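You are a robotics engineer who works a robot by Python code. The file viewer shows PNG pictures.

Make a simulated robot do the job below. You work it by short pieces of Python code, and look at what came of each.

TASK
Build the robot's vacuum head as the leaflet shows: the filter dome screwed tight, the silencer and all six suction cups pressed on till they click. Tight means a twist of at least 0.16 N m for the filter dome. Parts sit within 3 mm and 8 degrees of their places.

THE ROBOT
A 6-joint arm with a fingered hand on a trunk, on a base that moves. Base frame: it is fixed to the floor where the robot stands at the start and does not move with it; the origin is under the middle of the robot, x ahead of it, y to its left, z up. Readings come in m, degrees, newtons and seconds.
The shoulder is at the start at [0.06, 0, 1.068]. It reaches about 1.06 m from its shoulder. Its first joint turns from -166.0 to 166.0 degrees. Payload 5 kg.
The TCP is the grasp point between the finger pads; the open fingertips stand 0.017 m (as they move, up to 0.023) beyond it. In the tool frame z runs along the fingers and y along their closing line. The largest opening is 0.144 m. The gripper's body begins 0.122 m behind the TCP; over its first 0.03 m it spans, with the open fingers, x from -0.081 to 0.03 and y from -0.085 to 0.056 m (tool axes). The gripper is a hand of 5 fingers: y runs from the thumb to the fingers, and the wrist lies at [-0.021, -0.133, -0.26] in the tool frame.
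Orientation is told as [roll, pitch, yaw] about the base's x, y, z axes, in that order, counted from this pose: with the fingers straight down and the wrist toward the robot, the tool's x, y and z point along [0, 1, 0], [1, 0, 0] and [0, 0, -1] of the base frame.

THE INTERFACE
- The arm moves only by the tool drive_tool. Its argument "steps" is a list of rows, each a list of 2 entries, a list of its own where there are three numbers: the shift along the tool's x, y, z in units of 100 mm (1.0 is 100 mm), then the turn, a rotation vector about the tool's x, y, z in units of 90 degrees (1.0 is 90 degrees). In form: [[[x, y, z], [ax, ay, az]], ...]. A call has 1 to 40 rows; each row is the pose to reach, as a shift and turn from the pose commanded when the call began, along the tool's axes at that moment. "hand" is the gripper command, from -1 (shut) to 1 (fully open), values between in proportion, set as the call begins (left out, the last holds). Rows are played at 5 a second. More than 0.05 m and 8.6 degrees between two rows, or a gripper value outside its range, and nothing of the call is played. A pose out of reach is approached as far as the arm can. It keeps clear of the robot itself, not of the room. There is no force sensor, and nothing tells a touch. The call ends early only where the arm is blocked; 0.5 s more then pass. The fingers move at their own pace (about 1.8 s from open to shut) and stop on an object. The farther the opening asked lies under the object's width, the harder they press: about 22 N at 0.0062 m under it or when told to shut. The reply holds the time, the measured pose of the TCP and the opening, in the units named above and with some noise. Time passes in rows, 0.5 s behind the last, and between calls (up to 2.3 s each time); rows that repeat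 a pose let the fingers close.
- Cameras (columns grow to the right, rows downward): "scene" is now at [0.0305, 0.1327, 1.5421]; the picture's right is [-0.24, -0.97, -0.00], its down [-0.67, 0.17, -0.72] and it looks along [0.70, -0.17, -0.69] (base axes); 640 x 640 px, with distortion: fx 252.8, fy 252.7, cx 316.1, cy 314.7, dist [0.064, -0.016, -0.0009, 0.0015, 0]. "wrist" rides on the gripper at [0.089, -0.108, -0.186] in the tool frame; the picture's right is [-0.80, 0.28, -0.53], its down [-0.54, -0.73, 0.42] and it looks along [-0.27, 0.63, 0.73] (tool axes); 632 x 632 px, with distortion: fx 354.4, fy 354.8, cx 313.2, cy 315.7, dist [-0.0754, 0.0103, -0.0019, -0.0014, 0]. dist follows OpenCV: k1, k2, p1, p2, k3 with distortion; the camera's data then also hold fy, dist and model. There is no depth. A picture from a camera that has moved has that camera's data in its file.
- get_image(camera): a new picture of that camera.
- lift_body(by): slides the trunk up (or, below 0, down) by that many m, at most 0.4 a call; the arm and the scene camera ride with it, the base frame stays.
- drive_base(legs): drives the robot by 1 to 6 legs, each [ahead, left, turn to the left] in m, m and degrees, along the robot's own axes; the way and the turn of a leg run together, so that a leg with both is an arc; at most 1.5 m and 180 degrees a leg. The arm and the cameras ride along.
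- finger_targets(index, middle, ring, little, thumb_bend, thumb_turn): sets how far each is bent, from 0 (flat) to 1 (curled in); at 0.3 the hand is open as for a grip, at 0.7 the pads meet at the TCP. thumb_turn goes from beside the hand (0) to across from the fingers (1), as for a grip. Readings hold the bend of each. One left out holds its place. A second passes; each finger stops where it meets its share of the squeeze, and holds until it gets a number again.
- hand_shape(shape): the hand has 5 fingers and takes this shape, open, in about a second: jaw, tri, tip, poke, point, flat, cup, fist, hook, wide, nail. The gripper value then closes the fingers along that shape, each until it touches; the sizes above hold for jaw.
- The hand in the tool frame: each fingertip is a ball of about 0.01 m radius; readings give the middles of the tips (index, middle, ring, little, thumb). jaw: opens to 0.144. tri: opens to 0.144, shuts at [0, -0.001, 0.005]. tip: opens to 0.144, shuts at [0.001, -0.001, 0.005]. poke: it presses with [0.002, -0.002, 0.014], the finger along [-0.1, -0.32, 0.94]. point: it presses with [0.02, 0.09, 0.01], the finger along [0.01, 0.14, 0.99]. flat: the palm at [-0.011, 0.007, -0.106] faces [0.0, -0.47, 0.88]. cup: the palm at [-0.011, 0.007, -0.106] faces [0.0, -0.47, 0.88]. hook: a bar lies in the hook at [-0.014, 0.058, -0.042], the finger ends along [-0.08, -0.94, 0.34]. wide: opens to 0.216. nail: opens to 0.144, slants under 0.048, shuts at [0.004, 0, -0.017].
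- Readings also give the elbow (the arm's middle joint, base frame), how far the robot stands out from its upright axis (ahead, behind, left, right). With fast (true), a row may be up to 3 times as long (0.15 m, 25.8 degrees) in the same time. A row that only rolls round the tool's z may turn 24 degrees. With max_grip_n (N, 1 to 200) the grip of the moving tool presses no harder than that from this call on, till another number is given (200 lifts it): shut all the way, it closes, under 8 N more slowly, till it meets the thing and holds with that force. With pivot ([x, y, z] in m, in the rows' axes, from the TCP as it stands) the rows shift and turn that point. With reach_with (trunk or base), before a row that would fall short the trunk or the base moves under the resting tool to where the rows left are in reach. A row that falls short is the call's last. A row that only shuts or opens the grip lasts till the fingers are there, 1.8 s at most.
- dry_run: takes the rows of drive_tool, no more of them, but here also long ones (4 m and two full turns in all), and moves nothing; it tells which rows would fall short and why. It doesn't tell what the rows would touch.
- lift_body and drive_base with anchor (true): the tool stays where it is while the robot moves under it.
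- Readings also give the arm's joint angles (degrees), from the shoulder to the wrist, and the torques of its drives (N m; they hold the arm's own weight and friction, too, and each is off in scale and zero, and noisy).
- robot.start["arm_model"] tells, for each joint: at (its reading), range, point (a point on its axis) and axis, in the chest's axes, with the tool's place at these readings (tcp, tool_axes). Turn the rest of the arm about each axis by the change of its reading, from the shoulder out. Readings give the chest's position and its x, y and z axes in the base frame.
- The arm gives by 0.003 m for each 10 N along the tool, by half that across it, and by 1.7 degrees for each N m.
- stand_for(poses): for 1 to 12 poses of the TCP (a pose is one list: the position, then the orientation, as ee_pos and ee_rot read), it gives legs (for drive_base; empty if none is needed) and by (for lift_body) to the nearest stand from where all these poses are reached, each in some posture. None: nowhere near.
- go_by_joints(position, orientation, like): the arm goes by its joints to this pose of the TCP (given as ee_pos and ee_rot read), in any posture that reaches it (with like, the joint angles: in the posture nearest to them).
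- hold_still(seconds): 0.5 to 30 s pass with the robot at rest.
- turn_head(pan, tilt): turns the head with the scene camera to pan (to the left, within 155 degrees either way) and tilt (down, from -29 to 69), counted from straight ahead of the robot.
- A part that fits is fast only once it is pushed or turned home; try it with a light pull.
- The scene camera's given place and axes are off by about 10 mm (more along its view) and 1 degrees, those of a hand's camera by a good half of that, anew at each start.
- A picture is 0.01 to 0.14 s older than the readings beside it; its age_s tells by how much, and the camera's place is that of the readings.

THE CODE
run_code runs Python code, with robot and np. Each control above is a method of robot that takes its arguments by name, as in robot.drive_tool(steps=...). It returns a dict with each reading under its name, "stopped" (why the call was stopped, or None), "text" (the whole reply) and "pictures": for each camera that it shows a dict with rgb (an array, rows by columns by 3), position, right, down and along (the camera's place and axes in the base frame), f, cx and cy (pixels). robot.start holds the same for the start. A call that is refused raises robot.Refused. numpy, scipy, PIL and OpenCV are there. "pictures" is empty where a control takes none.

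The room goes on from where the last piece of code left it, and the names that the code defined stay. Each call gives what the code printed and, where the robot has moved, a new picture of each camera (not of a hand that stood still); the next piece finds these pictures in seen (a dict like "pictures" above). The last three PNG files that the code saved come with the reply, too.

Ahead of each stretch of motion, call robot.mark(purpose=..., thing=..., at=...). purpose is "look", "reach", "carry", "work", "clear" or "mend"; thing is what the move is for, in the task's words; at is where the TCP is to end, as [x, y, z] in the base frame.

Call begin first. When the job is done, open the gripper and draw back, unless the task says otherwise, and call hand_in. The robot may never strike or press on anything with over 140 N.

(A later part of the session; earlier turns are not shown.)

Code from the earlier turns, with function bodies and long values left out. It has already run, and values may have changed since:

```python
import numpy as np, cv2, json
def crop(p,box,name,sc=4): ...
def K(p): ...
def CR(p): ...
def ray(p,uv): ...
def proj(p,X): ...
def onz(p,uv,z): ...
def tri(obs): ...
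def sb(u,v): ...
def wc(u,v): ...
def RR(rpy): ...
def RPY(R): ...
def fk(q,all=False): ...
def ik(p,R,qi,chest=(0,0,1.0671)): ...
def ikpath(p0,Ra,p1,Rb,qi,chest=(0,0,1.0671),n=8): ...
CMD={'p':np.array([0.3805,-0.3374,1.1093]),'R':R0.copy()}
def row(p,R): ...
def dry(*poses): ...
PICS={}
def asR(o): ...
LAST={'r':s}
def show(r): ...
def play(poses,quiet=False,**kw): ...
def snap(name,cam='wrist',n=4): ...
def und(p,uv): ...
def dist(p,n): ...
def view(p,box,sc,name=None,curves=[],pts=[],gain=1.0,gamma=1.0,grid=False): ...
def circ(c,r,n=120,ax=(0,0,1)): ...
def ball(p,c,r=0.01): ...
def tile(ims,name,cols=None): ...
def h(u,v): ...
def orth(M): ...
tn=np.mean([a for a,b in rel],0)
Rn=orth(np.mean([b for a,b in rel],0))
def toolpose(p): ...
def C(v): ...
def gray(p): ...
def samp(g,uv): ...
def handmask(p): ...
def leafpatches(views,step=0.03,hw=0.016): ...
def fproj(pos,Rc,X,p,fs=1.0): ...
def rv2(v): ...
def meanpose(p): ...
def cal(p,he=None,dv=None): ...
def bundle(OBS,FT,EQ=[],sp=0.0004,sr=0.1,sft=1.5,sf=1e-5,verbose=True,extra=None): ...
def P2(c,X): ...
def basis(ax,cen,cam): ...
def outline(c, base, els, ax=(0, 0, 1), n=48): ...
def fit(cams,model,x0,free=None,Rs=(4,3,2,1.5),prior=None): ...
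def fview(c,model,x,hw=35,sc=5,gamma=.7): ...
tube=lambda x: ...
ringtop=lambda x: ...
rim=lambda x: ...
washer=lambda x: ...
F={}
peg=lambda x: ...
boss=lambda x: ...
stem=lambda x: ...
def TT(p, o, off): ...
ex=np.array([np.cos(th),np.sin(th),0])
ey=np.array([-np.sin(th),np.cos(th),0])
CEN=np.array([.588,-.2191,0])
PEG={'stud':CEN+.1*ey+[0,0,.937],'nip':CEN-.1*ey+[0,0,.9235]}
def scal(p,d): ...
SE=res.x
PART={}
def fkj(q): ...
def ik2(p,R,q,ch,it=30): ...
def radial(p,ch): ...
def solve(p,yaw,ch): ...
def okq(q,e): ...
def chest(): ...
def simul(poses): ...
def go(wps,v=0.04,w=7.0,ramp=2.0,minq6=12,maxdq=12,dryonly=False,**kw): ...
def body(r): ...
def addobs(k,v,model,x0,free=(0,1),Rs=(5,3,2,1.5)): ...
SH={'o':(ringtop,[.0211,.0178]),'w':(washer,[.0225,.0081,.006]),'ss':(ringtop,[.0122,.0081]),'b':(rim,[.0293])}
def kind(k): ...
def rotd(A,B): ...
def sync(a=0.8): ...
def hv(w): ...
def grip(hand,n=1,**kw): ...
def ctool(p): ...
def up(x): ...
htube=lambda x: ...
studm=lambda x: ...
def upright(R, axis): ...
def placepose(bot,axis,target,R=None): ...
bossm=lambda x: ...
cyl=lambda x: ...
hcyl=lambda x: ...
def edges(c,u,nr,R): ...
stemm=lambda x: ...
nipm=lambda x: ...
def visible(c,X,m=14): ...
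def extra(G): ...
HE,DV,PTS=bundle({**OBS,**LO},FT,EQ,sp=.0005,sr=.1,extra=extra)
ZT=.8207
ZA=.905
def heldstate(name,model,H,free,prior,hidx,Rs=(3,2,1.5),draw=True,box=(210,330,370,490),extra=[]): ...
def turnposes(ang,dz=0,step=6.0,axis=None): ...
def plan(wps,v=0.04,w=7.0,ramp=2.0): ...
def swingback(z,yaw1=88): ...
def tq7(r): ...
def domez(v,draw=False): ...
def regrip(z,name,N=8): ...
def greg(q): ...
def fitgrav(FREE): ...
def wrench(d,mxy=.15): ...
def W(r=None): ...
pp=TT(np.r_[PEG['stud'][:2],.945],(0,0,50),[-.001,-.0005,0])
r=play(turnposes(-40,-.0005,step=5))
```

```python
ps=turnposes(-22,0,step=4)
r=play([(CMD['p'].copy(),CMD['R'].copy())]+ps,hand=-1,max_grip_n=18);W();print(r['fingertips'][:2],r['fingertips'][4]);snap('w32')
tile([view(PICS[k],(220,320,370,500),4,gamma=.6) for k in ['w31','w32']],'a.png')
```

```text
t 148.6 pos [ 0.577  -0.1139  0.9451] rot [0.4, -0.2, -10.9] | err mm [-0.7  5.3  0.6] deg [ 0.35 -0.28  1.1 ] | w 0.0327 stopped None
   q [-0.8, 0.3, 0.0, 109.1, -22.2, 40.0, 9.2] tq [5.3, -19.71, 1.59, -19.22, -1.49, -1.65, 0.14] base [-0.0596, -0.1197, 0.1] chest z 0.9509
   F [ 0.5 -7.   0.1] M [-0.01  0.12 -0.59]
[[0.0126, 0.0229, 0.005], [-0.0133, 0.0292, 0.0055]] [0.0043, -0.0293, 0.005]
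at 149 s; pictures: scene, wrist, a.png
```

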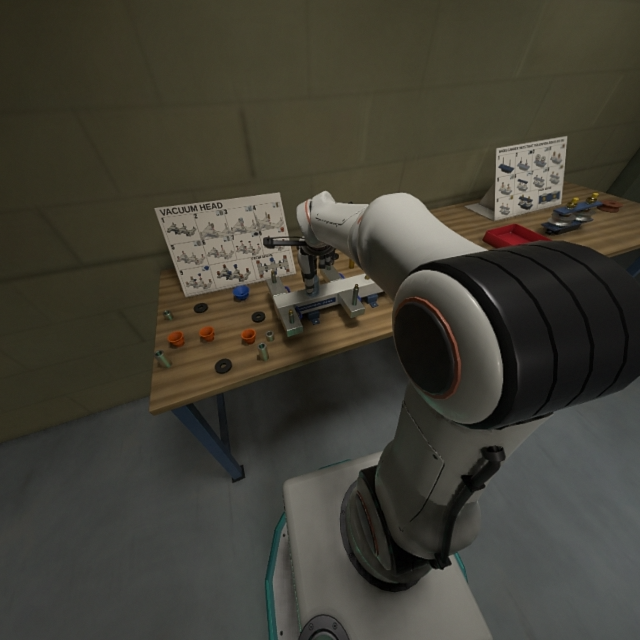

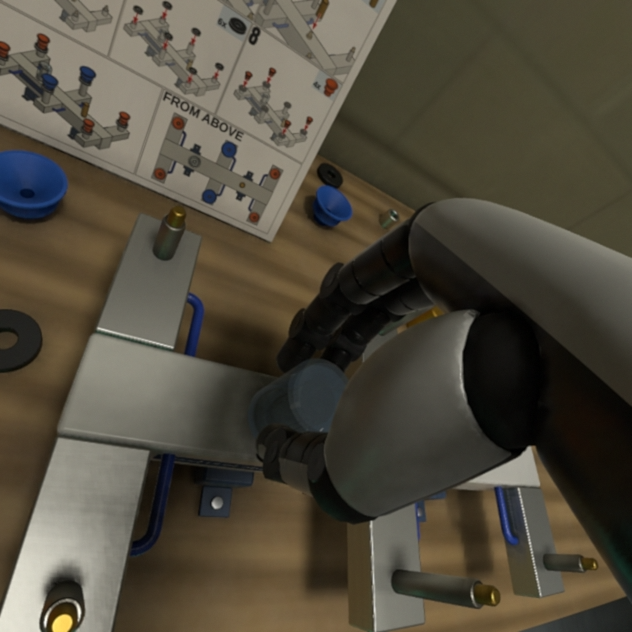

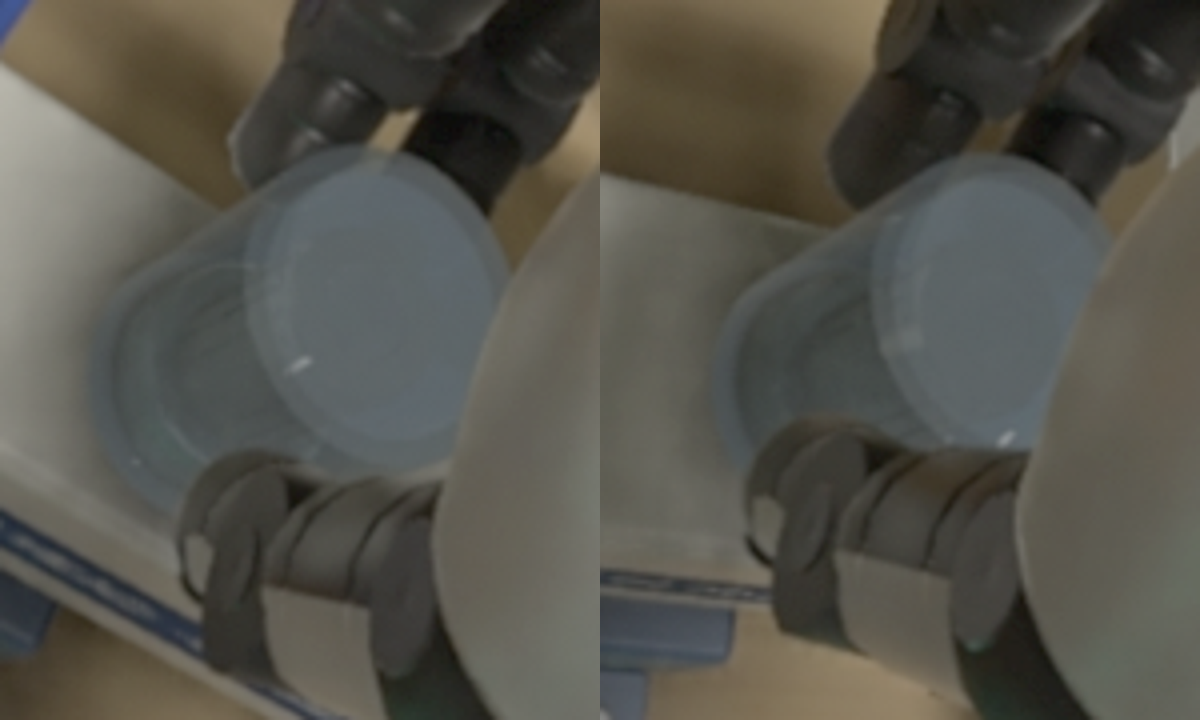

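```python
x0=[*tri([(C('w0'),wc(903,699)),(C('w1'),h(604,580)),(C('w19'),(128,129))])[0],.0095,.05];print(x0)
cs=[C(v) for v in ['w0','w1','w19','w23']]
x,e=fit(cs,cyl,x0,Rs=(4,3,2,1.5));print('sil',x,e);F['sil']=x;PART['sil']=x[:3].copy();ims=[fview(c,cyl,x,hw=35,sc=4) for c in cs[1:3]]
for k,vs,x0 in [('ss4',['w19','w23','w11'],[.782,-.415,.844]),('ss3',['w0','w1','w32'],PART['ss3'])]:
    cs=[C(v) for v in vs];x,e=fit(cs,tube,[*x0,.0122,.0081,.0235],free=[0,1],Rs=(6,4,3,2));print(k,x,e);PART[k]=x[:3];ims.append(fview(cs[0],tube,x,hw=35,sc=4))
for k,vs in [('w3',['w0','w19','w23']),('b2',['w0','w1','w20','w26']),('o4',['w0'])]:
    m,par=SH[kind(k)];cs=[C(v) for v in vs];x,e=fit(cs,m,np.r_[PART[k][:2],{'w':.8275,'b':.8548,'o':.8555}[k[0]],par],free=[0,1],Rs=(6,4,3,2));print(k,x,e);PART[k]=x[:3];ims.append(fview(cs[-1],m,x,hw=35,sc=4))
tile(ims,'a.png',4)
view(PICS['w26'],(440,470,540,560),8,'b.png',gamma=.7)
```

```text
[np.float64(0.7876923213328015), np.float64(-0.3357248280399125), np.float64(0.8704410233076592), 0.0095, 0.05]
sil [ 0.7872 -0.3372  0.8695  0.0105  0.0476] 0.36706661507620075
ss4 [ 0.7846 -0.4216  0.844   0.0122  0.0081  0.0235] 0.40822941573013416
ss3 [ 0.9727 -0.2859  0.8439  0.0122  0.0081  0.0235] 0.2766965212928807
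w3 [ 0.8719 -0.4207  0.8275  0.0225  0.0081  0.006 ] 0.44059431710475006
b2 [ 0.897  -0.1677  0.8548  0.0293] 0.3348013132268415
o4 [ 0.662  -0.5042  0.8555  0.0211  0.0178] 0.42611110339291164
at 149 s; pictures: a.png, b.png
```

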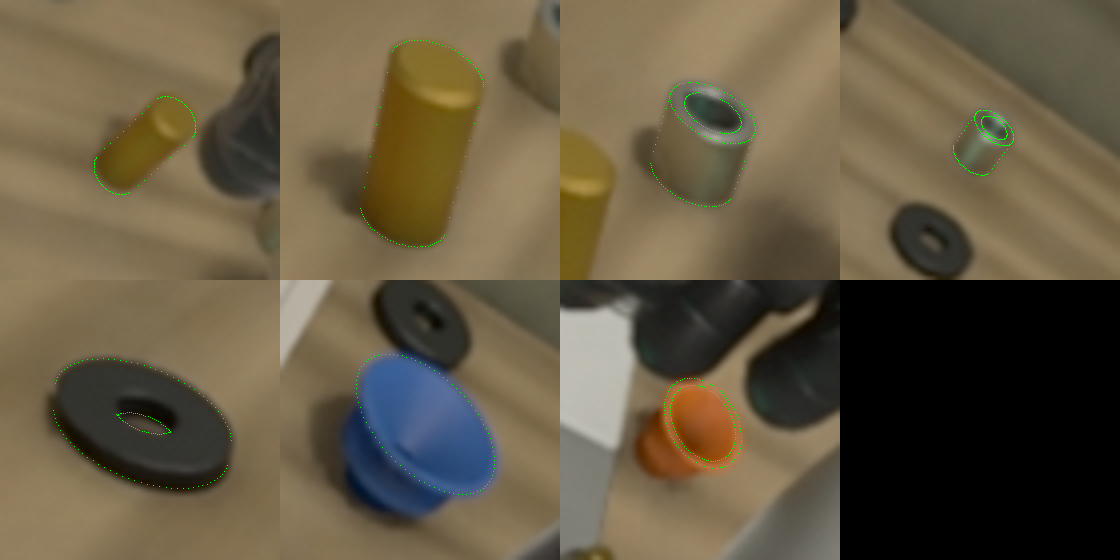

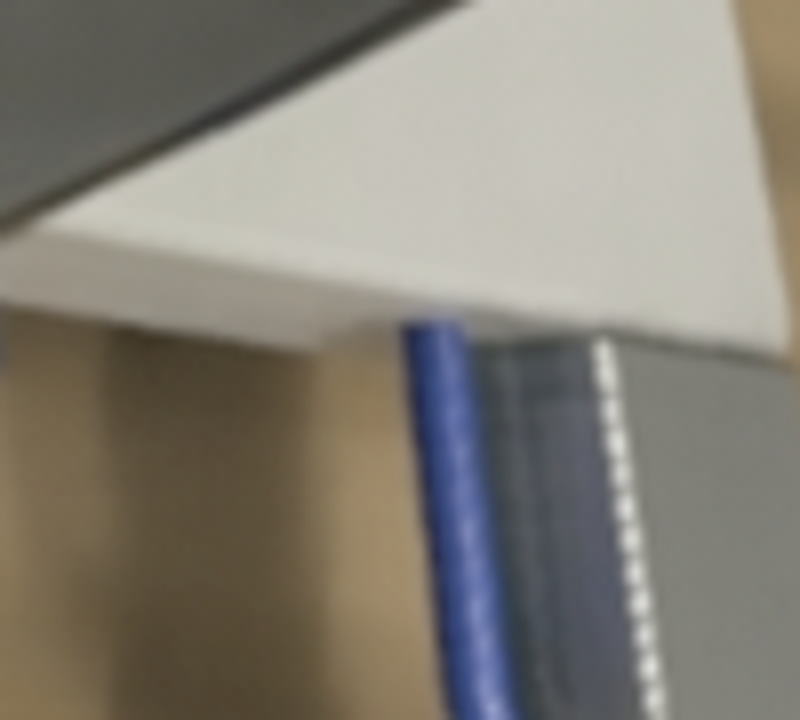

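```python
tg={**{k:[np.r_[v[:2],.832],np.r_[v[:2],.91]] for k,v in PART.items()},**{k:[v+[0,0,-.02],v+[0,0,.06]] for k,v in PEG.items()}}
for ch in [(.1,-.2,.951),(.11,-.17,.951),(.11,-.12,.951),(.12,-.15,.951)]:
    out=[]
    for k in ['sil','nip','ss4','ss3','FR','NR','FL','FM','w1','w2','w3','o4','b2']:
        ps=tg[k];n=[d for d in range(-80,61,20) if all(okq(*solve(p,d,ch)) for p in ps)];out.append(k+str(n))
    print(ch,' '.join(out))
print(solve(tg['w1'][0],0,(.11,-.17,.951)),solve(tg['ss3'][1],0,(.11,-.17,.951)))
```

```text
(0.1, -0.2, 0.951) sil[-80, -60, -40, -20, 0, 20, 40, 60] nip[-80, -60, -40, 0, 20, 40, 60] ss4[-80, -60, -40, -20, 0, 20, 40, 60] ss3[-60, -40, -20, 0, 20] FR[-80, -60, -40, -20, 0, 20, 40, 60] NR[0, 20, 40, 60] FL[-80, -60, -40, -20, 0, 20, 40, 60] FM[-80, -60, -40, -20, 0, 20, 40, 60] w1[-40, -20, 0, 20] w2[-80, -60, -40, -20, 0, 20, 40, 60] w3[-80, -60, -40, -20, 0, 20, 40] o4[-80, -60, -40, -20, 0, 20, 40, 60] b2[-80, -60, -40, -20, 0, 20, 40, 60]
(0.11, -0.17, 0.951) sil[-80, -60, -40, -20, 0, 20, 40, 60] nip[-80, -60, 0, 20, 40, 60] ss4[-80, -60, -40, -20, 0, 20, 40, 60] ss3[-60, -40, -20, 0, 20] FR[-80, -60, -40, -20, 0, 20, 40, 60] NR[0, 20, 40, 60] FL[-80, -60, -40, -20, 0, 20, 40, 60] FM[-80, -60, -40, -20, 0, 20, 40, 60] w1[-40, -20, 0, 20] w2[-80, -60, -40, -20, 0, 20, 40, 60] w3[-80, -60, -40, -20, 0, 20, 40] o4[-80, -60, -40, -20, 0, 20, 40, 60] b2[-80, -60, -40, -20, 0, 20, 40, 60]
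(0.11, -0.12, 0.951) sil[-80, -60, -40, -20, 0, 20, 40, 60] nip[-80, -60, -40, -20, 0, 20, 40, 60] ss4[-80, -60, -40, -20, 0, 20, 40, 60] ss3[-60, -40, -20, 0, 20] FR[-80, -60, -40, -20, 0, 20, 40, 60] NR[-80, -60, -40, -20, 0, 20, 40, 60] FL[-80, -60, -40, -20, 0, 20, 40, 60] FM[-80, -60, -40, -20, 0, 20, 40, 60] w1[-40, -20, 0, 20] w2[-80, -60, -40, -20, 0, 20, 40, 60] w3[-80, -60, -40, -20, 0, 20] o4[-80, -60, -40, -20, 0, 20, 40, 60] b2[-80, -60, -40, -20, 0, 20, 40, 60]
(0.12, -0.15, 0.951) sil[-80, -60, -40, -20, 0, 20, 40, 60] nip[-80, -60, 0, 20, 40, 60] ss4[-80, -60, -40, -20, 0, 20, 40, 60] ss3[-60, -40, -20, 0, 20] FR[-80, -60, -40, -20, 0, 20, 40, 60] NR[0, 20, 40, 60] FL[-80, -60, -40, -20, 0, 20, 40, 60] FM[-80, -60, -40, -20, 0, 20, 40, 60] w1[-40, -20, 0, 20] w2[-80, -60, -40, -20, 0, 20, 40, 60] w3[-80, -60, -40, -20, 0, 20, 40] o4[-80, -60, -40, -20, 0, 20, 40, 60] b2[-80, -60, -40, -20, 0, 20, 40, 60]
(array([  1.793 ,  48.0199,   0.    ,  56.7574,  -9.7787,  44.4754, -14.3743]), np.float64(3.926127670368006e-08)) (array([ 11.6175,  43.4521,   0.    ,  53.5555,  -4.9666,  54.8071, -30.4124]), np.float64(8.472941621054487e-08))
at 149 s; pictures: none, as the robot has not moved
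```

```python
robot.mark(purpose='clear',thing='filter dome',at=[*PEG['stud'][:2],1.03])
r=grip(hv(.068));W();sync()
p=snap('w33');c=C('w33');x,e=fit([c],cyl,[*PEG['stud'][:2],.96,.0229,.0548],free=[2]);print('dome top',x[2],e)
r=go([(CMD['p']+[0,0,.035],None,.015),(CMD['p']+[0,-.05,.095],(0,0,0))]);sync()
def drive(dx,dy=0):
    b0=np.array(LAST['r']['robot x, y, heading'])
    r=robot.drive_base(legs=[[dx,dy,0]]);LAST['r']=r
    if r['stopped']: print('!!!',r['text'])
    CMD['p']=np.array(r['ee_pos']);CMD['R']=RR(r['ee_rot']);sync(1.0);body(r);return r
robot.mark(purpose='reach',thing='silencer',at=[*PART['sil'][:2],.86])
r=drive(.14)
```

```text
t 150.3 pos [ 0.5786 -0.1177  0.9464] rot [0.2, -0.1, -11.9] | err mm [0.9 1.5 1.9] deg [ 0.17 -0.14  0.1 ] | w 0.0679 stopped None
   q [-0.8, 0.5, 0.0, 108.8, -23.6, 40.5, 10.7] tq [0.96, -20.83, 1.37, -18.04, -0.27, -1.76, -0.03] base [-0.0596, -0.1199, 0.1] chest z 0.951
   tips [[0.0123, 0.0438, 0.0048], [-0.0114, 0.044, 0.0057], [0.0, -0.0454, 0.0046]]
   F [-0.4 -0.2 -0.3] M [ 0.06 -0.03  0.06]
dome top 0.9597726691442935 0.14843460168155953
t 152.2 pos [ 0.5778 -0.1695  1.0396] rot [0.2, 0.3, -0.2] | err mm [-0.3 -1.6 -0.8] deg [ 0.2  0.3 -0.2] | w 0.0679 stopped None
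   q [9.2, -0.2, 0.0, 96.3, -7.2, 55.5, -27.1] tq [0.58, -21.39, 0.8, -19.28, 0.47, -1.63, 0.03] base [-0.0596, -0.1198, 0.1] chest z 0.951
t 153.8 pos [ 0.7208 -0.1688  1.041 ] rot [0.0, 0.1, -0.1] | err mm [ 0.6 -0.1  1.4] deg [-0.03  0.03  0.03] | w 0.0679 stopped None
   q [9.2, -0.2, 0.0, 96.4, -7.3, 55.4, -26.9] tq [0.87, -20.46, 1.27, -19.42, 0.66, -1.44, -0.08] base [0.0847, -0.1147, 0.1] chest z 0.9515
at 154 s; pictures: scene, wrist
```

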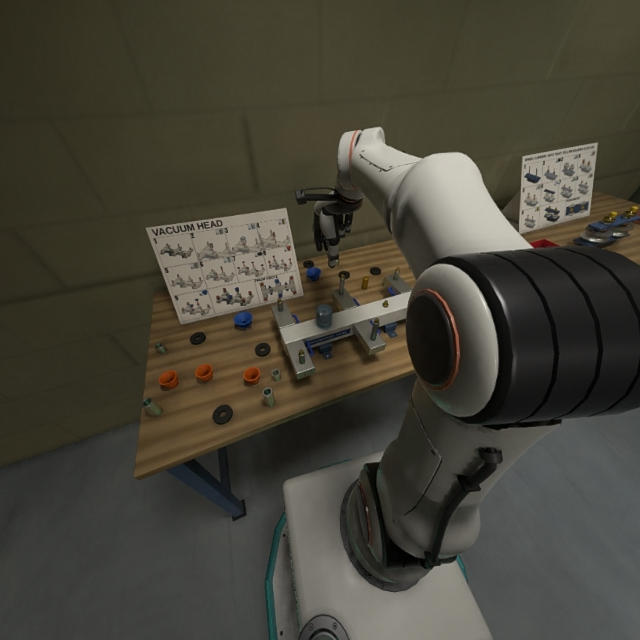

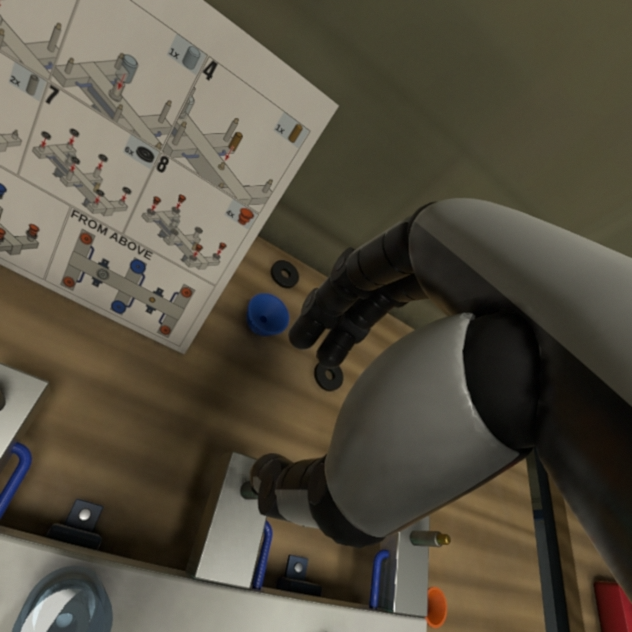

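```python
def handcaps(tips,shape='tri'):
    t=np.array(tips);Cp=[]
    mcp=np.array([[.016,.043,-.092],[-.008,.046,-.092],[-.031,.043,-.094],[-.054,.036,-.098]])
    for i in range(4):
        if t[i,2]>-.04:
            pip=np.array([(t[i,0]+mcp[i,0])/2,t[i,1]*.55+.045,-.047]);Cp+=[(t[i],pip,.0115),(pip,mcp[i],.013)]
        else:
            pip=mcp[i]+[-.003,-.018,.044];Cp+=[(t[i],pip,.012),(pip,mcp[i],.013)]
    ip=np.array([0,t[4,1]*.75-.02,-.028]);mp=np.array([0,t[4,1]*.45-.032,-.07])
    Cp+=[(t[4],ip,.012),(ip,mp,.014),(mp,np.array([.005,-.045,-.125]),.024)]
    for x in (.012,-.025,-.062): Cp.append((np.array([x,.035,-.103]),np.array([x*.7-.007,-.05,-.155]),.02))
    Cp.append((np.array([-.021,-.05,-.155]),np.array([-.021,-.133,-.26]),.042))
    cam=tn+HE[:3]-Rn[:,2]*.012;Cp+=[(cam,cam,.033),(cam,np.array([-.021,-.1,-.21]),.016)]
    return Cp
def obstacles(skip=()):
    O=[]
    def cylpts(c,r,z0,z1):
        return np.vstack([circ([c[0],c[1],z],rr,12) for z in np.linspace(z0,z1,max(2,int((z1-z0)/.01)+1)) for rr in (r,r*.4)])
    def boxpts(a0,a1,b0,b1):
        a,b,z=np.meshgrid(np.linspace(a0,a1,int((a1-a0)/.008)+2),np.linspace(b0,b1,int((b1-b0)/.008)+2),[.865,.885,ZA+.001]);return CEN+a.reshape(-1,1)*ex+b.reshape(-1,1)*ey+z.reshape(-1,1)*[0,0,1]
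    O.append(('beam',boxpts(-.031,.031,-.228,.228)))
    for b in (-.2,0,.2): O.append(('arm',boxpts(-.127,.127,b-.026,b+(.026))))
    for k,v in PEG.items():
        if k not in skip: O.append((k,cylpts(v,TOP[k][0],ZA,TOP[k][1])))
    for k,v in PART.items():
        if k not in skip and k not in DONE: O.append((k,cylpts(v,{'ss':.0122,'ls':.0122,'w':.0225,'o':.0211,'b':.0293,'sil':.0105}[kind(k)],ZT,v[2])))
    BL,BR,TR=PTS['leafBL'],PTS['leafBR'],PTS['leafTR'];u,v=np.meshgrid(np.linspace(0,1,40),np.linspace(0,1,30));O.append(('leaflet',BL+u.reshape(-1,1)*(BR-BL)+v.reshape(-1,1)*(TR-BR)))
    u,v=np.meshgrid(np.linspace(0,1,3),np.linspace(0,1,15));O.append(('leaffoot',BR+v.reshape(-1,1)*ex*.16+u.reshape(-1,1)*ey*.02))
    return O
CEN=(PEG['FM']+PEG['NM'])/2*[1,1,0];ex=(PEG['FM']-PEG['NM'])*[1,1,0];ex/=np.linalg.norm(ex);ey=np.cross([0,0,1],ex)
DONE={'filt','dome'};TOP={k:(.0072,v[2]) for k,v in PEG.items()};TOP['stud']=(.023,.96);TOP['nip']=(.009,.9245)
def tritips(w): return [[.012,w/2+.0105,.005],[-.012,w/2+.0105,.005],[-.035,-.01,-.078],[-.052,-.012,-.087],[0,-w/2-.011,.004]]
def clear(poses,tips,skip=(),n=3):
    O=obstacles(skip);Cp=handcaps(tips);best={}
    for p,R in poses:
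        R=asR(R)
        for name,P in O:
            Q=(P-p)@R
            if np.linalg.norm(Q,axis=1).min()>.35: continue
            for j,(a,b,rr) in enumerate(Cp):
                d=b-a;t=np.clip((Q-a)@d/max(d@d,1e-12),0,1);m=np.linalg.norm(Q-a-t[:,None]*d,axis=1).min()-rr
                if m<best.get(name,(9,))[0]: best[name]=(m,j)
    return [(k,round(v[0]*1e3),v[1]) for k,v in sorted(best.items(),key=lambda a:a[1][0])[:n]]
def drawhand(name,out):
    p=PICS[name];S_=scal(p,SE);cv=[]
    for a,b,rr in handcaps(p['tips']):
        for t in np.linspace(0,1,4): cv.append(ball(S_,p['ee']+p['eR']@(a+(b-a)*t),rr))
    u=np.vstack(cv);m=(u.min(0)+u.max(0))/2
    return [view(S_,(m[0]-55,m[1]-65,m[0]+55,m[1]+65),6,curves=cv_,gamma=.6) for cv_ in ([],cv)]
snap('s34','scene');snap('w34')
tile(drawhand('s34',0)+drawhand('s1',0),'a.png',2)
for yw in (-30,-15,0,15,30): print(yw,clear([(np.r_[PART['sil'][:2],.857],(0,0,yw))],tritips(.04),skip=['sil']))
```

```text
-30 [('arm', 22, 6), ('FR', 31, 6), ('ss4', 40, 2)]
-15 [('arm', 32, 6), ('FR', 37, 6), ('FM', 37, 15)]
0 [('arm', 22, 10), ('FR', 37, 14), ('FM', 44, 15)]
15 [('arm', 12, 10), ('FR', 34, 14), ('w2', 48, 0)]
30 [('arm', 6, 10), ('FR', 28, 10), ('w2', 49, 2)]
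at 154 s; pictures: a.png
```

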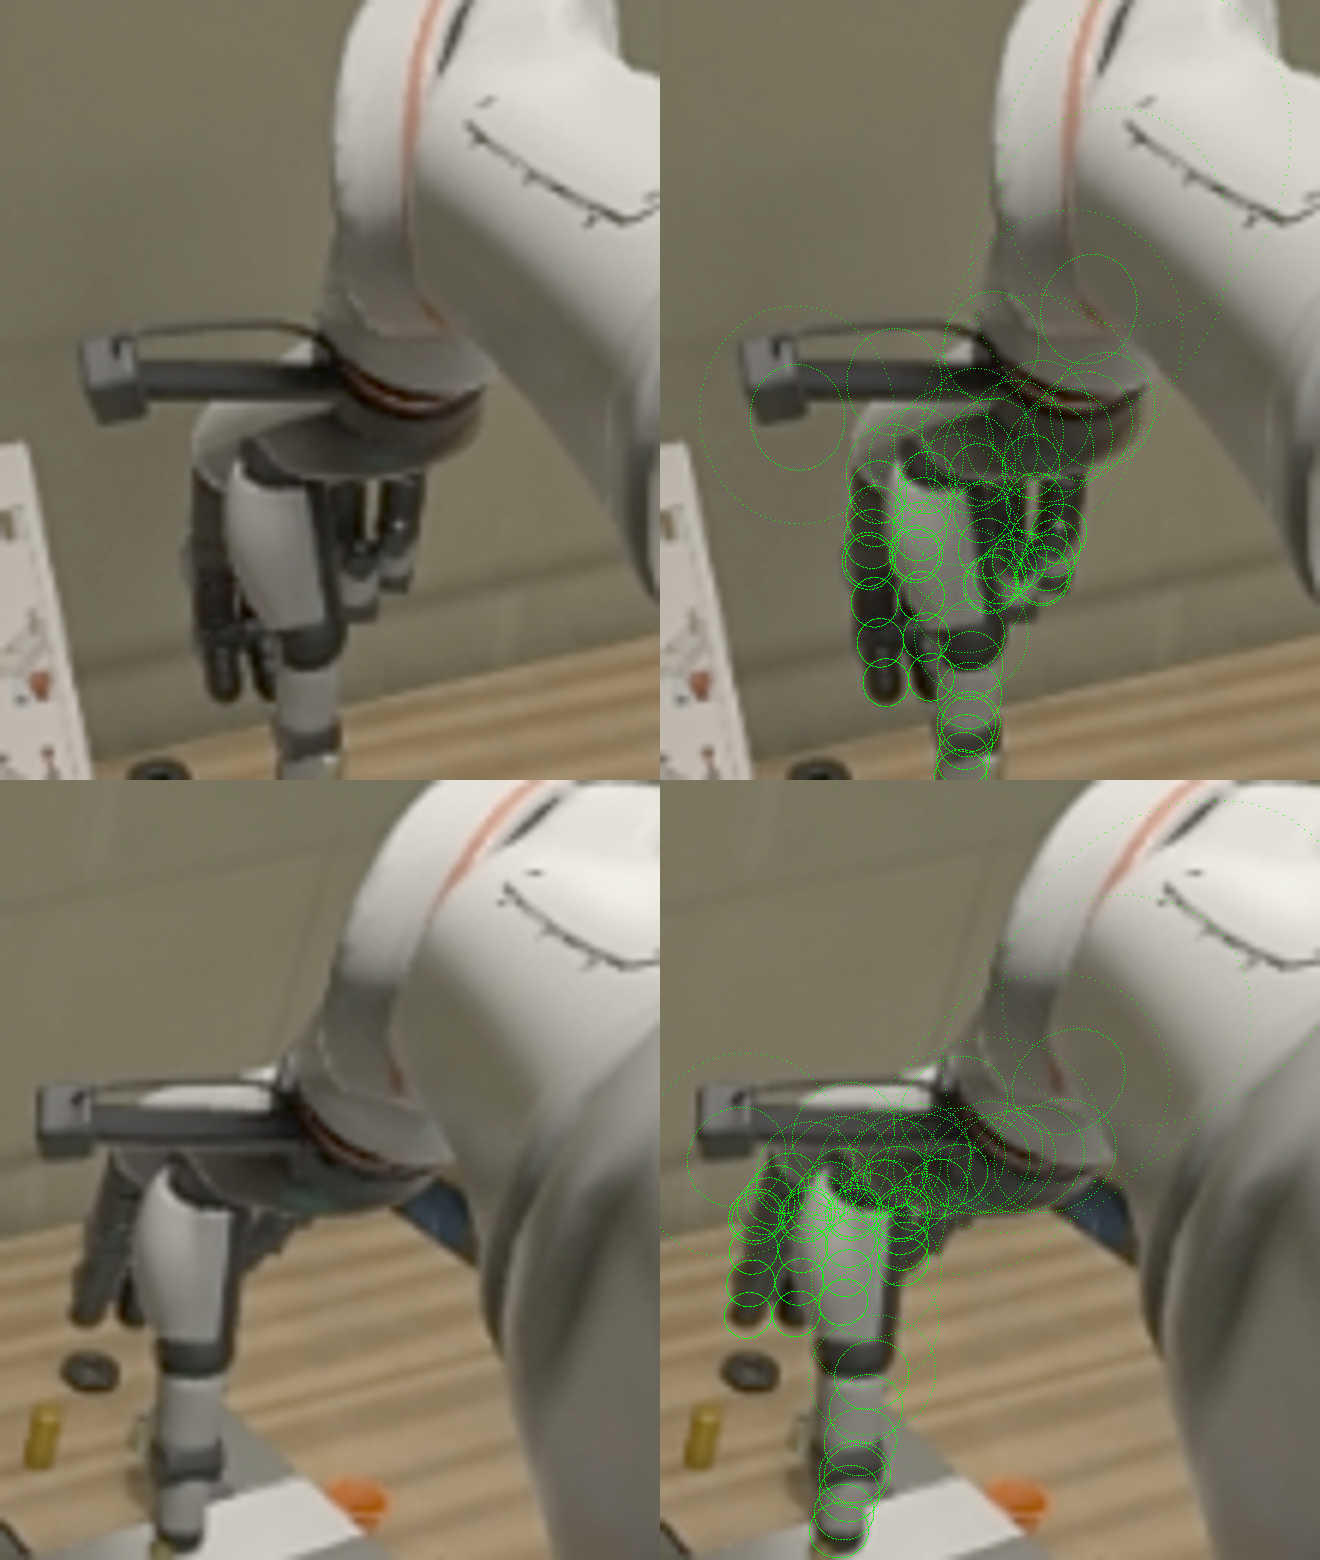

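```python
_hc=handcaps
def handcaps(tips):
    Cp=_hc(tips);a,b,_=Cp[-2];Cp[-2]=(a,b,.021);return Cp
def gos(wps,tips=None,skip=(),minc=4,**kw):
    poses=plan(wps,kw.get('v',.04),kw.get('w',7.0),ramp=kw.get('ramp',2.0));cl=clear(poses,LAST['r']['fingertips'] if tips is None else tips,skip)
    print('   clear',cl)
    if cl and cl[0][1]<minc: raise RuntimeError('clearance')
    return go(wps,**kw)
def locate(name,model,x0,free=(0,1),Rs=(5,3,2,1.5),box=None):
    p=snap(name);c=C(name);x,e=fit([c],model,x0,free=list(free),Rs=Rs);print('   found',(x[:3]*1e3).round(1),'moved',((x[:3]-np.array(x0)[:3])*1e3).round(1),'e',round(e,2),'tool',((c['TR'].T@(x[:3]-c['T']))*1e3).round(1))
    m=P2(c,x[:3])[0];view(c,box or (m[0]-85,m[1]-75,m[0]+85,m[1]+85),5,'a.png',curves=[outline(c,*model(x),n=120)[0]],gamma=.65,grid=True);return x,c
xy=PART['sil'][:2]
r=gos([((.77,-.29,1.02),(0,0,-10)),(np.r_[xy,.97],(0,0,-15)),(np.r_[xy,.93],None,.025),(np.r_[xy,.91],None,.015)],hand=hv(.04));sync()
x,c=locate('w35',cyl,F['sil'])
```

```text
clear [('FM', 37, 8), ('sil', 38, 2), ('arm', 41, 8)]
t 156.5 pos [ 0.7859 -0.3389  0.9085] rot [-0.1, 0.1, -15.0] | err mm [-1.3 -1.7 -1.5] deg [-0.07  0.12  0.  ] | w 0.0393 stopped None
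   q [22.0, 18.6, 0.0, 91.4, -2.5, 38.8, -21.8] tq [0.56, -27.94, 1.07, -18.26, 0.49, -1.65, 0.08] base [0.0847, -0.1148, 0.1] chest z 0.9516
   found [ 789.  -338.6  869.5] moved [ 1.8 -1.3  0. ] e 0.33 tool [ 1.   2.7 39.2]
at 156 s; pictures: scene, wrist, a.png
```

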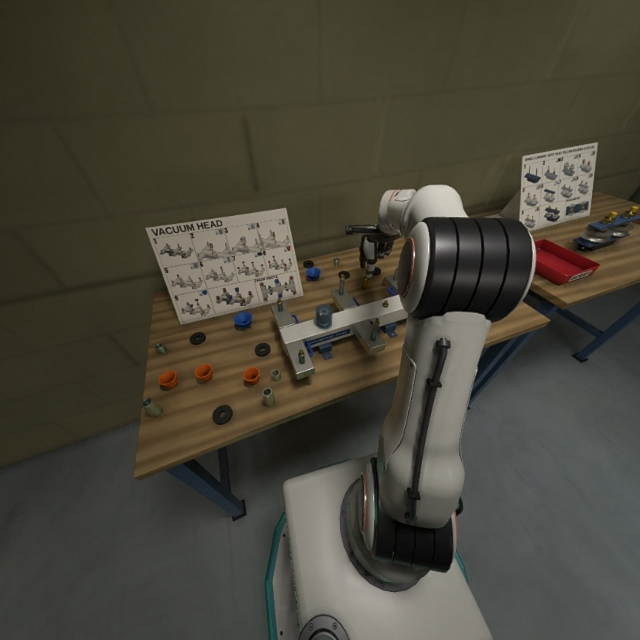

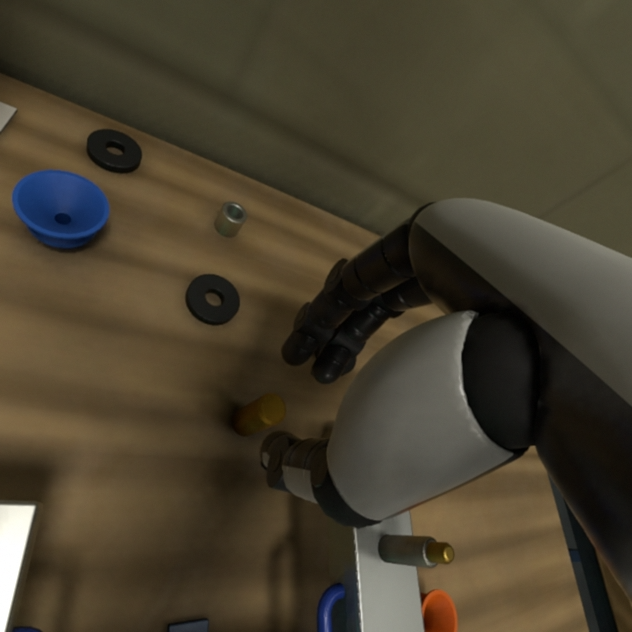

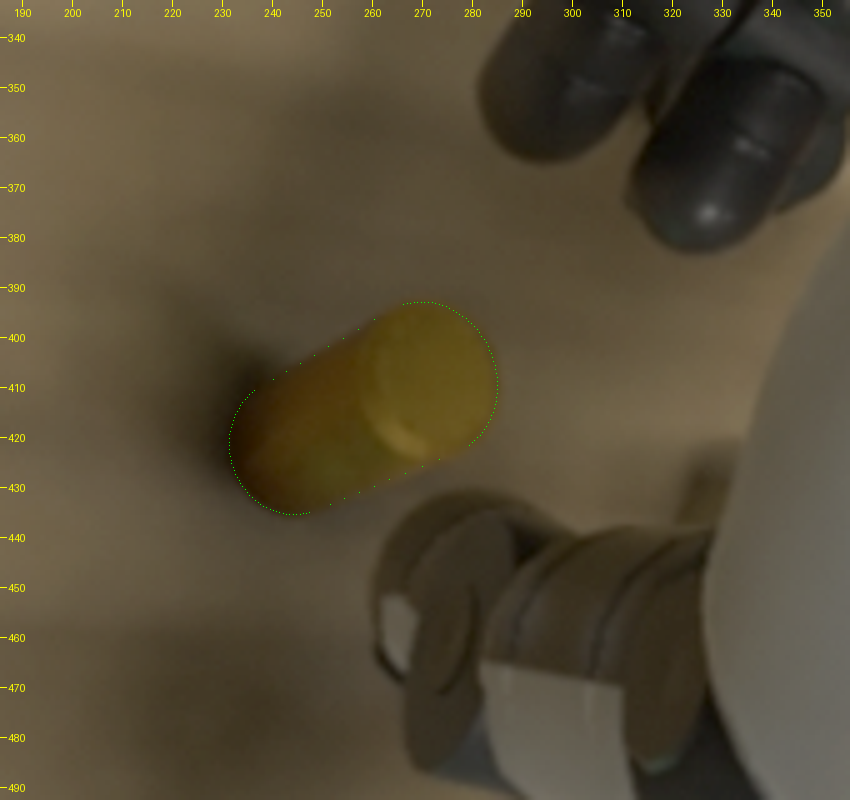

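```python
PART['sil']=x[:3].copy()
g=TT([*x[:2],.850],(0,0,-15),[-.0003,.0005,.005])
r=go([(g,(0,0,-15),.012)]);sync()
r=grip(-1,max_grip_n=15);W()
x2,c=locate('w36',cyl,x)
```

```text
t 158.2 pos [ 0.7892 -0.3388  0.8547] rot [-0.1, 0.2, -15.0] | err mm [ 0.7 -0.7 -0.3] deg [-0.04  0.22  0.  ] | w 0.0393 stopped None
   q [21.8, 21.8, 0.0, 95.0, 1.0, 31.1, -21.4] tq [0.49, -29.08, 1.63, -17.91, 0.46, -1.73, 0.04] base [0.0847, -0.1148, 0.1] chest z 0.9515
t 159.9 pos [ 0.7894 -0.3379  0.8556] rot [-0.1, 0.1, -15.0] | err mm [0.7 0.1 1. ] deg [-0.05 -0.01  0.05] | w 0.0081 stopped None
   q [21.8, 21.7, 0.0, 95.0, 1.0, 31.1, -21.3] tq [1.3, -28.61, 0.84, -17.55, 0.37, -1.63, -0.05] base [0.0847, -0.1148, 0.1] chest z 0.9516
   tips [[0.0134, 0.0137, 0.0063], [-0.013, 0.0163, 0.0062], [0.0001, -0.0184, 0.0053]]
   F [-0.6 -0.6 -0.2] M [ 0.06 -0.02  0.05]
   found [ 788.8 -338.5  869.5] moved [-0.2  0.   0. ] e 0.2 tool [ -1.1   0.1 -14.4]
at 160 s; pictures: scene, wrist, a.png
```

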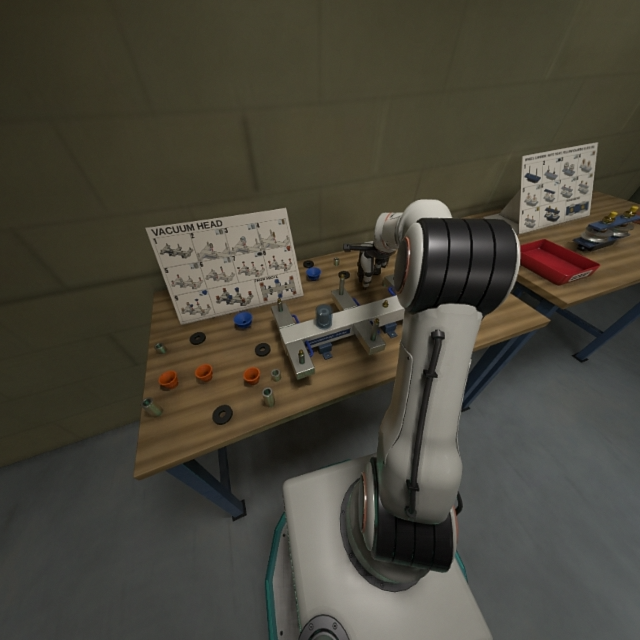

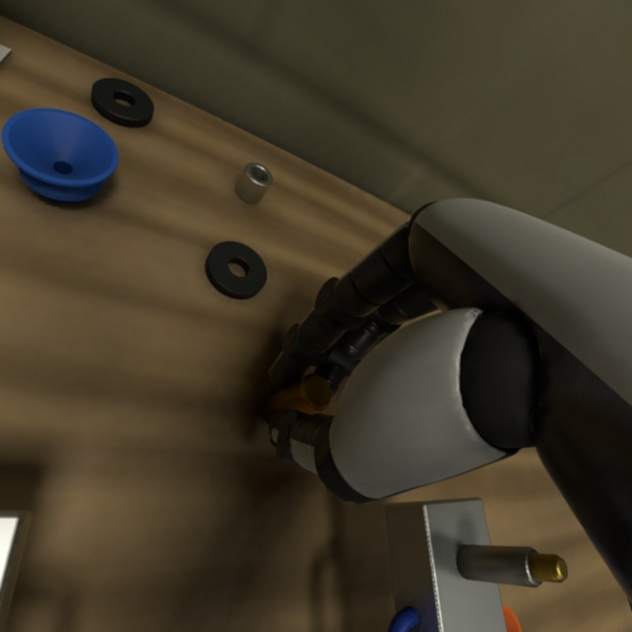

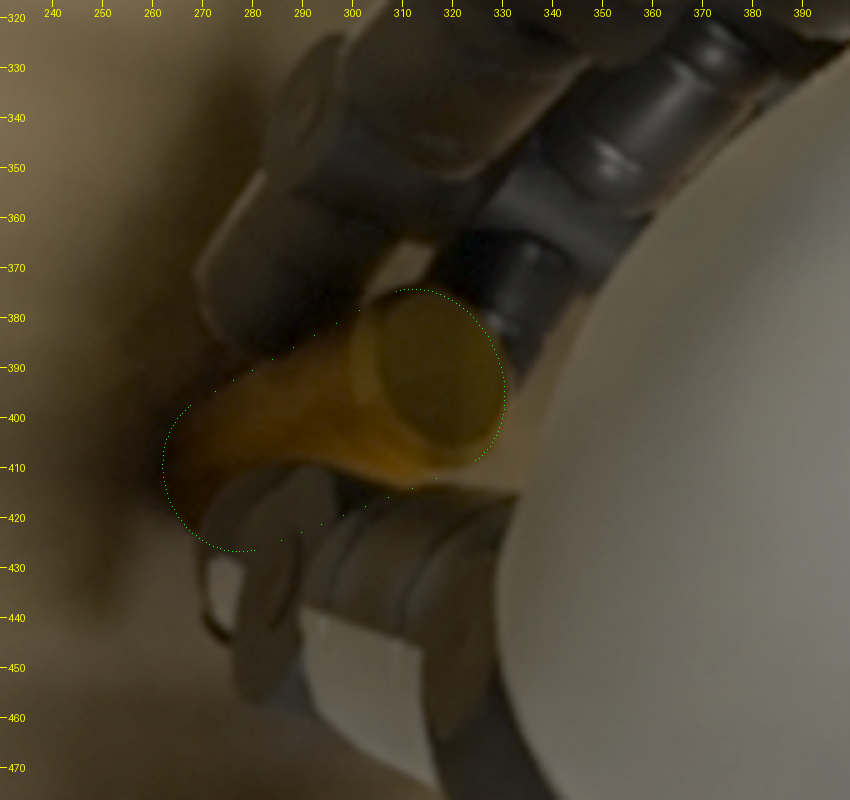

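```python
hcyl2=lambda x:(x[:3],[('c',-.0005,x[3],95,265),('s',0,-x[4],x[3]),('c',-x[4]+.0005,x[3],-80,30)],up(x))
H0=np.r_[c['TR'].T@(x2[:3]-c['T']),.0105,.0488,0,0];DONE.add('sil')
robot.mark(purpose='carry',thing='silencer',at=[*PEG['nip'][:2],.947])
xy=PEG['nip'][:2]
r=gos([(CMD['p']+[0,0,.05],None,.02),(CMD['p']+[0,0,.135],(0,0,-10)),(np.r_[xy,1.0],(0,0,0)),(np.r_[xy,.988],None,.015)],v=.035);sync()
H,b,c=heldstate('w37',hcyl2,H0,[0,1,3,5,6],[.01,.01,.001,.1,.1],4,extra=[nipm(np.r_[PEG['nip']+[0,0,.001],F['nip'][3:]])]);print(H,r['fingertips'])
xn,e=fit([c],nipm,np.r_[PEG['nip']+[0,0,.001],F['nip'][3:]],free=[0,1],Rs=(2,1.5));print(xn,PEG['nip'],e)
```

```text
clear [('arm', 33, 10), ('FR', 40, 6), ('ss4', 46, 2)]
t 163.1 pos [ 0.6003 -0.3187  0.9885] rot [-0.1, -0.1, -0.2] | err mm [0.4 0.2 0.5] deg [-0.1 -0.1 -0.2] | w 0.009 stopped None
   q [34.3, -9.1, 0.0, 112.7, 12.4, 55.5, -62.1] tq [0.12, -16.8, 1.16, -18.64, 1.43, -0.74, 0.02] base [0.0847, -0.1148, 0.1] chest z 0.9515
   held [ -2.6   3.4 -14.4] tilt [-2.2  4.4] e 0.16 | bottom [ 599.2 -319.2  954.2] lean [ 4.2 -2.1] T-cmd [-0.1  0.1  0.1]
[-0.0026  0.0034 -0.0144  0.0098  0.0488 -0.0381  0.077 ] [[0.0117, 0.0119, 0.0054], [-0.013, 0.0163, 0.0062], [-0.0353, -0.0059, -0.0931], [-0.0518, -0.0079, -0.0999], [0.0004, -0.0175, 0.0038]]
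[ 0.599  -0.3188  0.9247  0.0047  0.0087  0.012   0.0179] [ 0.5999 -0.3189  0.9237] 0.15313422869506063
at 163 s; pictures: scene, wrist, a.png
```

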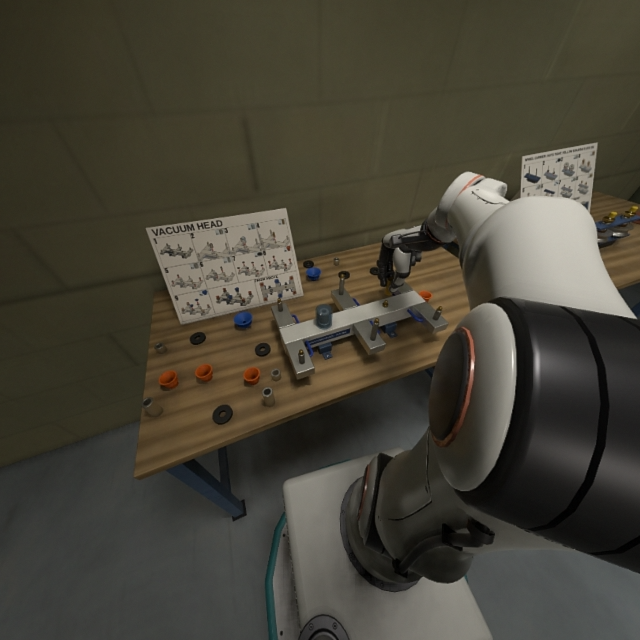

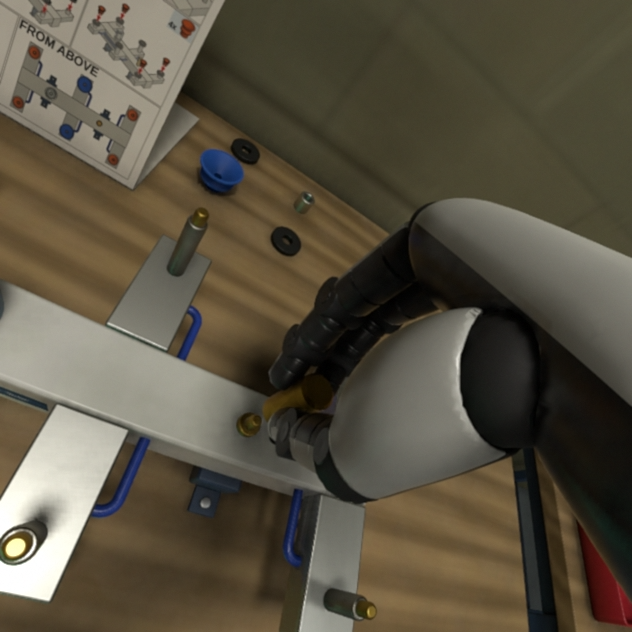

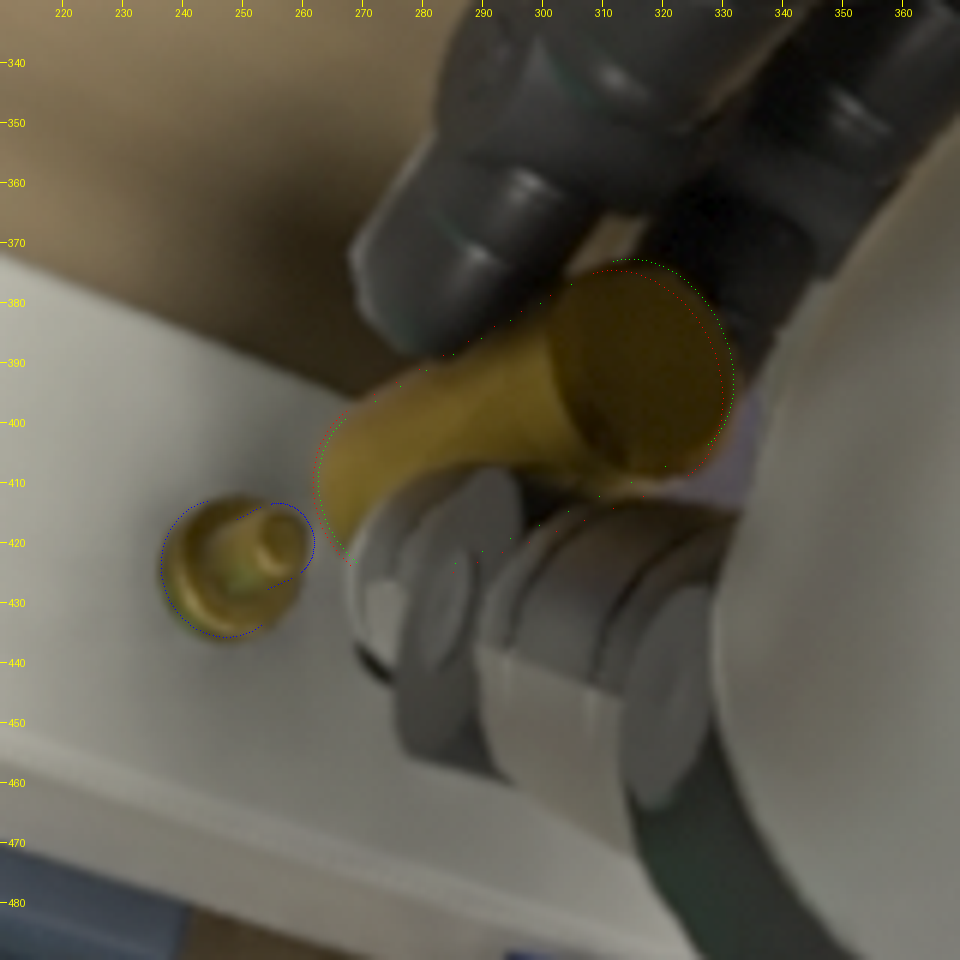

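```python
cyl2=lambda x:(x[:3],[('c',-.0005,x[3],95,265),('s',0,-x[4],x[3]),('c',-x[4]+.0005,x[3],-80,80)])
for v in ['w35','w36','w19','w23']:
    x,e=fit([C(v)],cyl2,[.789,-.3385,.869,.010,.048],free=[0,1,3,4],Rs=(4,3,2,1.5));print(v,(x*1e3).round(1),e)
x,e=fit([C(v) for v in ['w35','w19','w23']],cyl2,[.789,-.3385,.869,.010,.048],Rs=(4,3,2,1.5));print((x*1e3).round(1),e)
p=snap('w37',n=12);ct=ctool(p);c=C('w37')
for hh,zz in [(.048,-.0136),(.049,-.0146)]:
    Hx=H.copy();Hx[4]=hh;Hx[2]=zz;Hx,e=fit([ct],hcyl2,Hx,free=[0,1,3,5,6],prior=[.01,.01,.001,.1,.1],Rs=(2,1.5));print(Hx,e,Hx[:3]-up(Hx)*hh)
view(c,(245,360,345,440),9,'a.png',curves=[outline(ct,*hcyl2(Hx),n=120)[0]],gamma=.5,grid=True)
```

```text
w35 [ 789.4 -339.3  869.    10.7   49.8] 0.1421227114161481
w36 [ 789.8 -340.   869.    10.7   51.3] 0.13786370041122778
w19 [ 787.8 -338.5  869.    10.6   48.9] 0.09353849017863704
w23 [ 787.  -338.2  869.    10.6   49. ] 0.08021120744589583
[ 788.4 -340.6  867.1   10.6   49.2] 0.1748525113242301
[-0.0032  0.0043 -0.0136  0.0097  0.048  -0.0589  0.1084] 0.19664701015444358 [-0.0004 -0.0009  0.034 ]
[-0.0026  0.0036 -0.0146  0.0096  0.049  -0.0437  0.091 ] 0.16209359610696847 [-0.0005 -0.0009  0.0342]
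at 163 s; pictures: a.png
```

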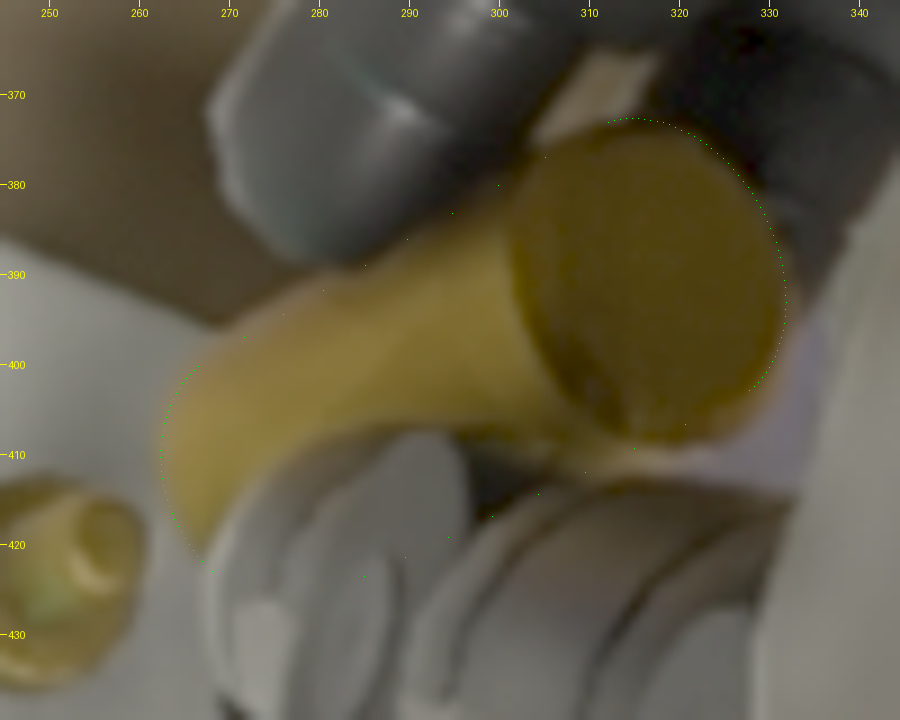

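```python
hcyl3=lambda x:(x[:3],[('c',-.001,x[3],215,280),('s',-.025,-x[4],x[3],(1,-1)),('c',-x[4]+.001,x[3],-80,30)],up(x))
Hx=np.r_[-.0018,.0015,-.0152,.0106,.050,-.02,.035]
Hx,e=fit([ct],hcyl2,Hx,free=[0,1,5,6],prior=[.01,.01,.1,.1],Rs=(1.5,1.5));print(Hx,e,Hx[:3]-up(Hx)*.05)
view(c,(245,360,345,440),9,'b.png',curves=[outline(ct,*hcyl2(Hx),n=120)[0]],gamma=.5,grid=True)
```

```text
[-0.0014  0.0016 -0.0152  0.0106  0.05    0.0057  0.0177] 0.2036748469626353 [-0.0017  0.0007  0.0348]
at 163 s; pictures: b.png
```

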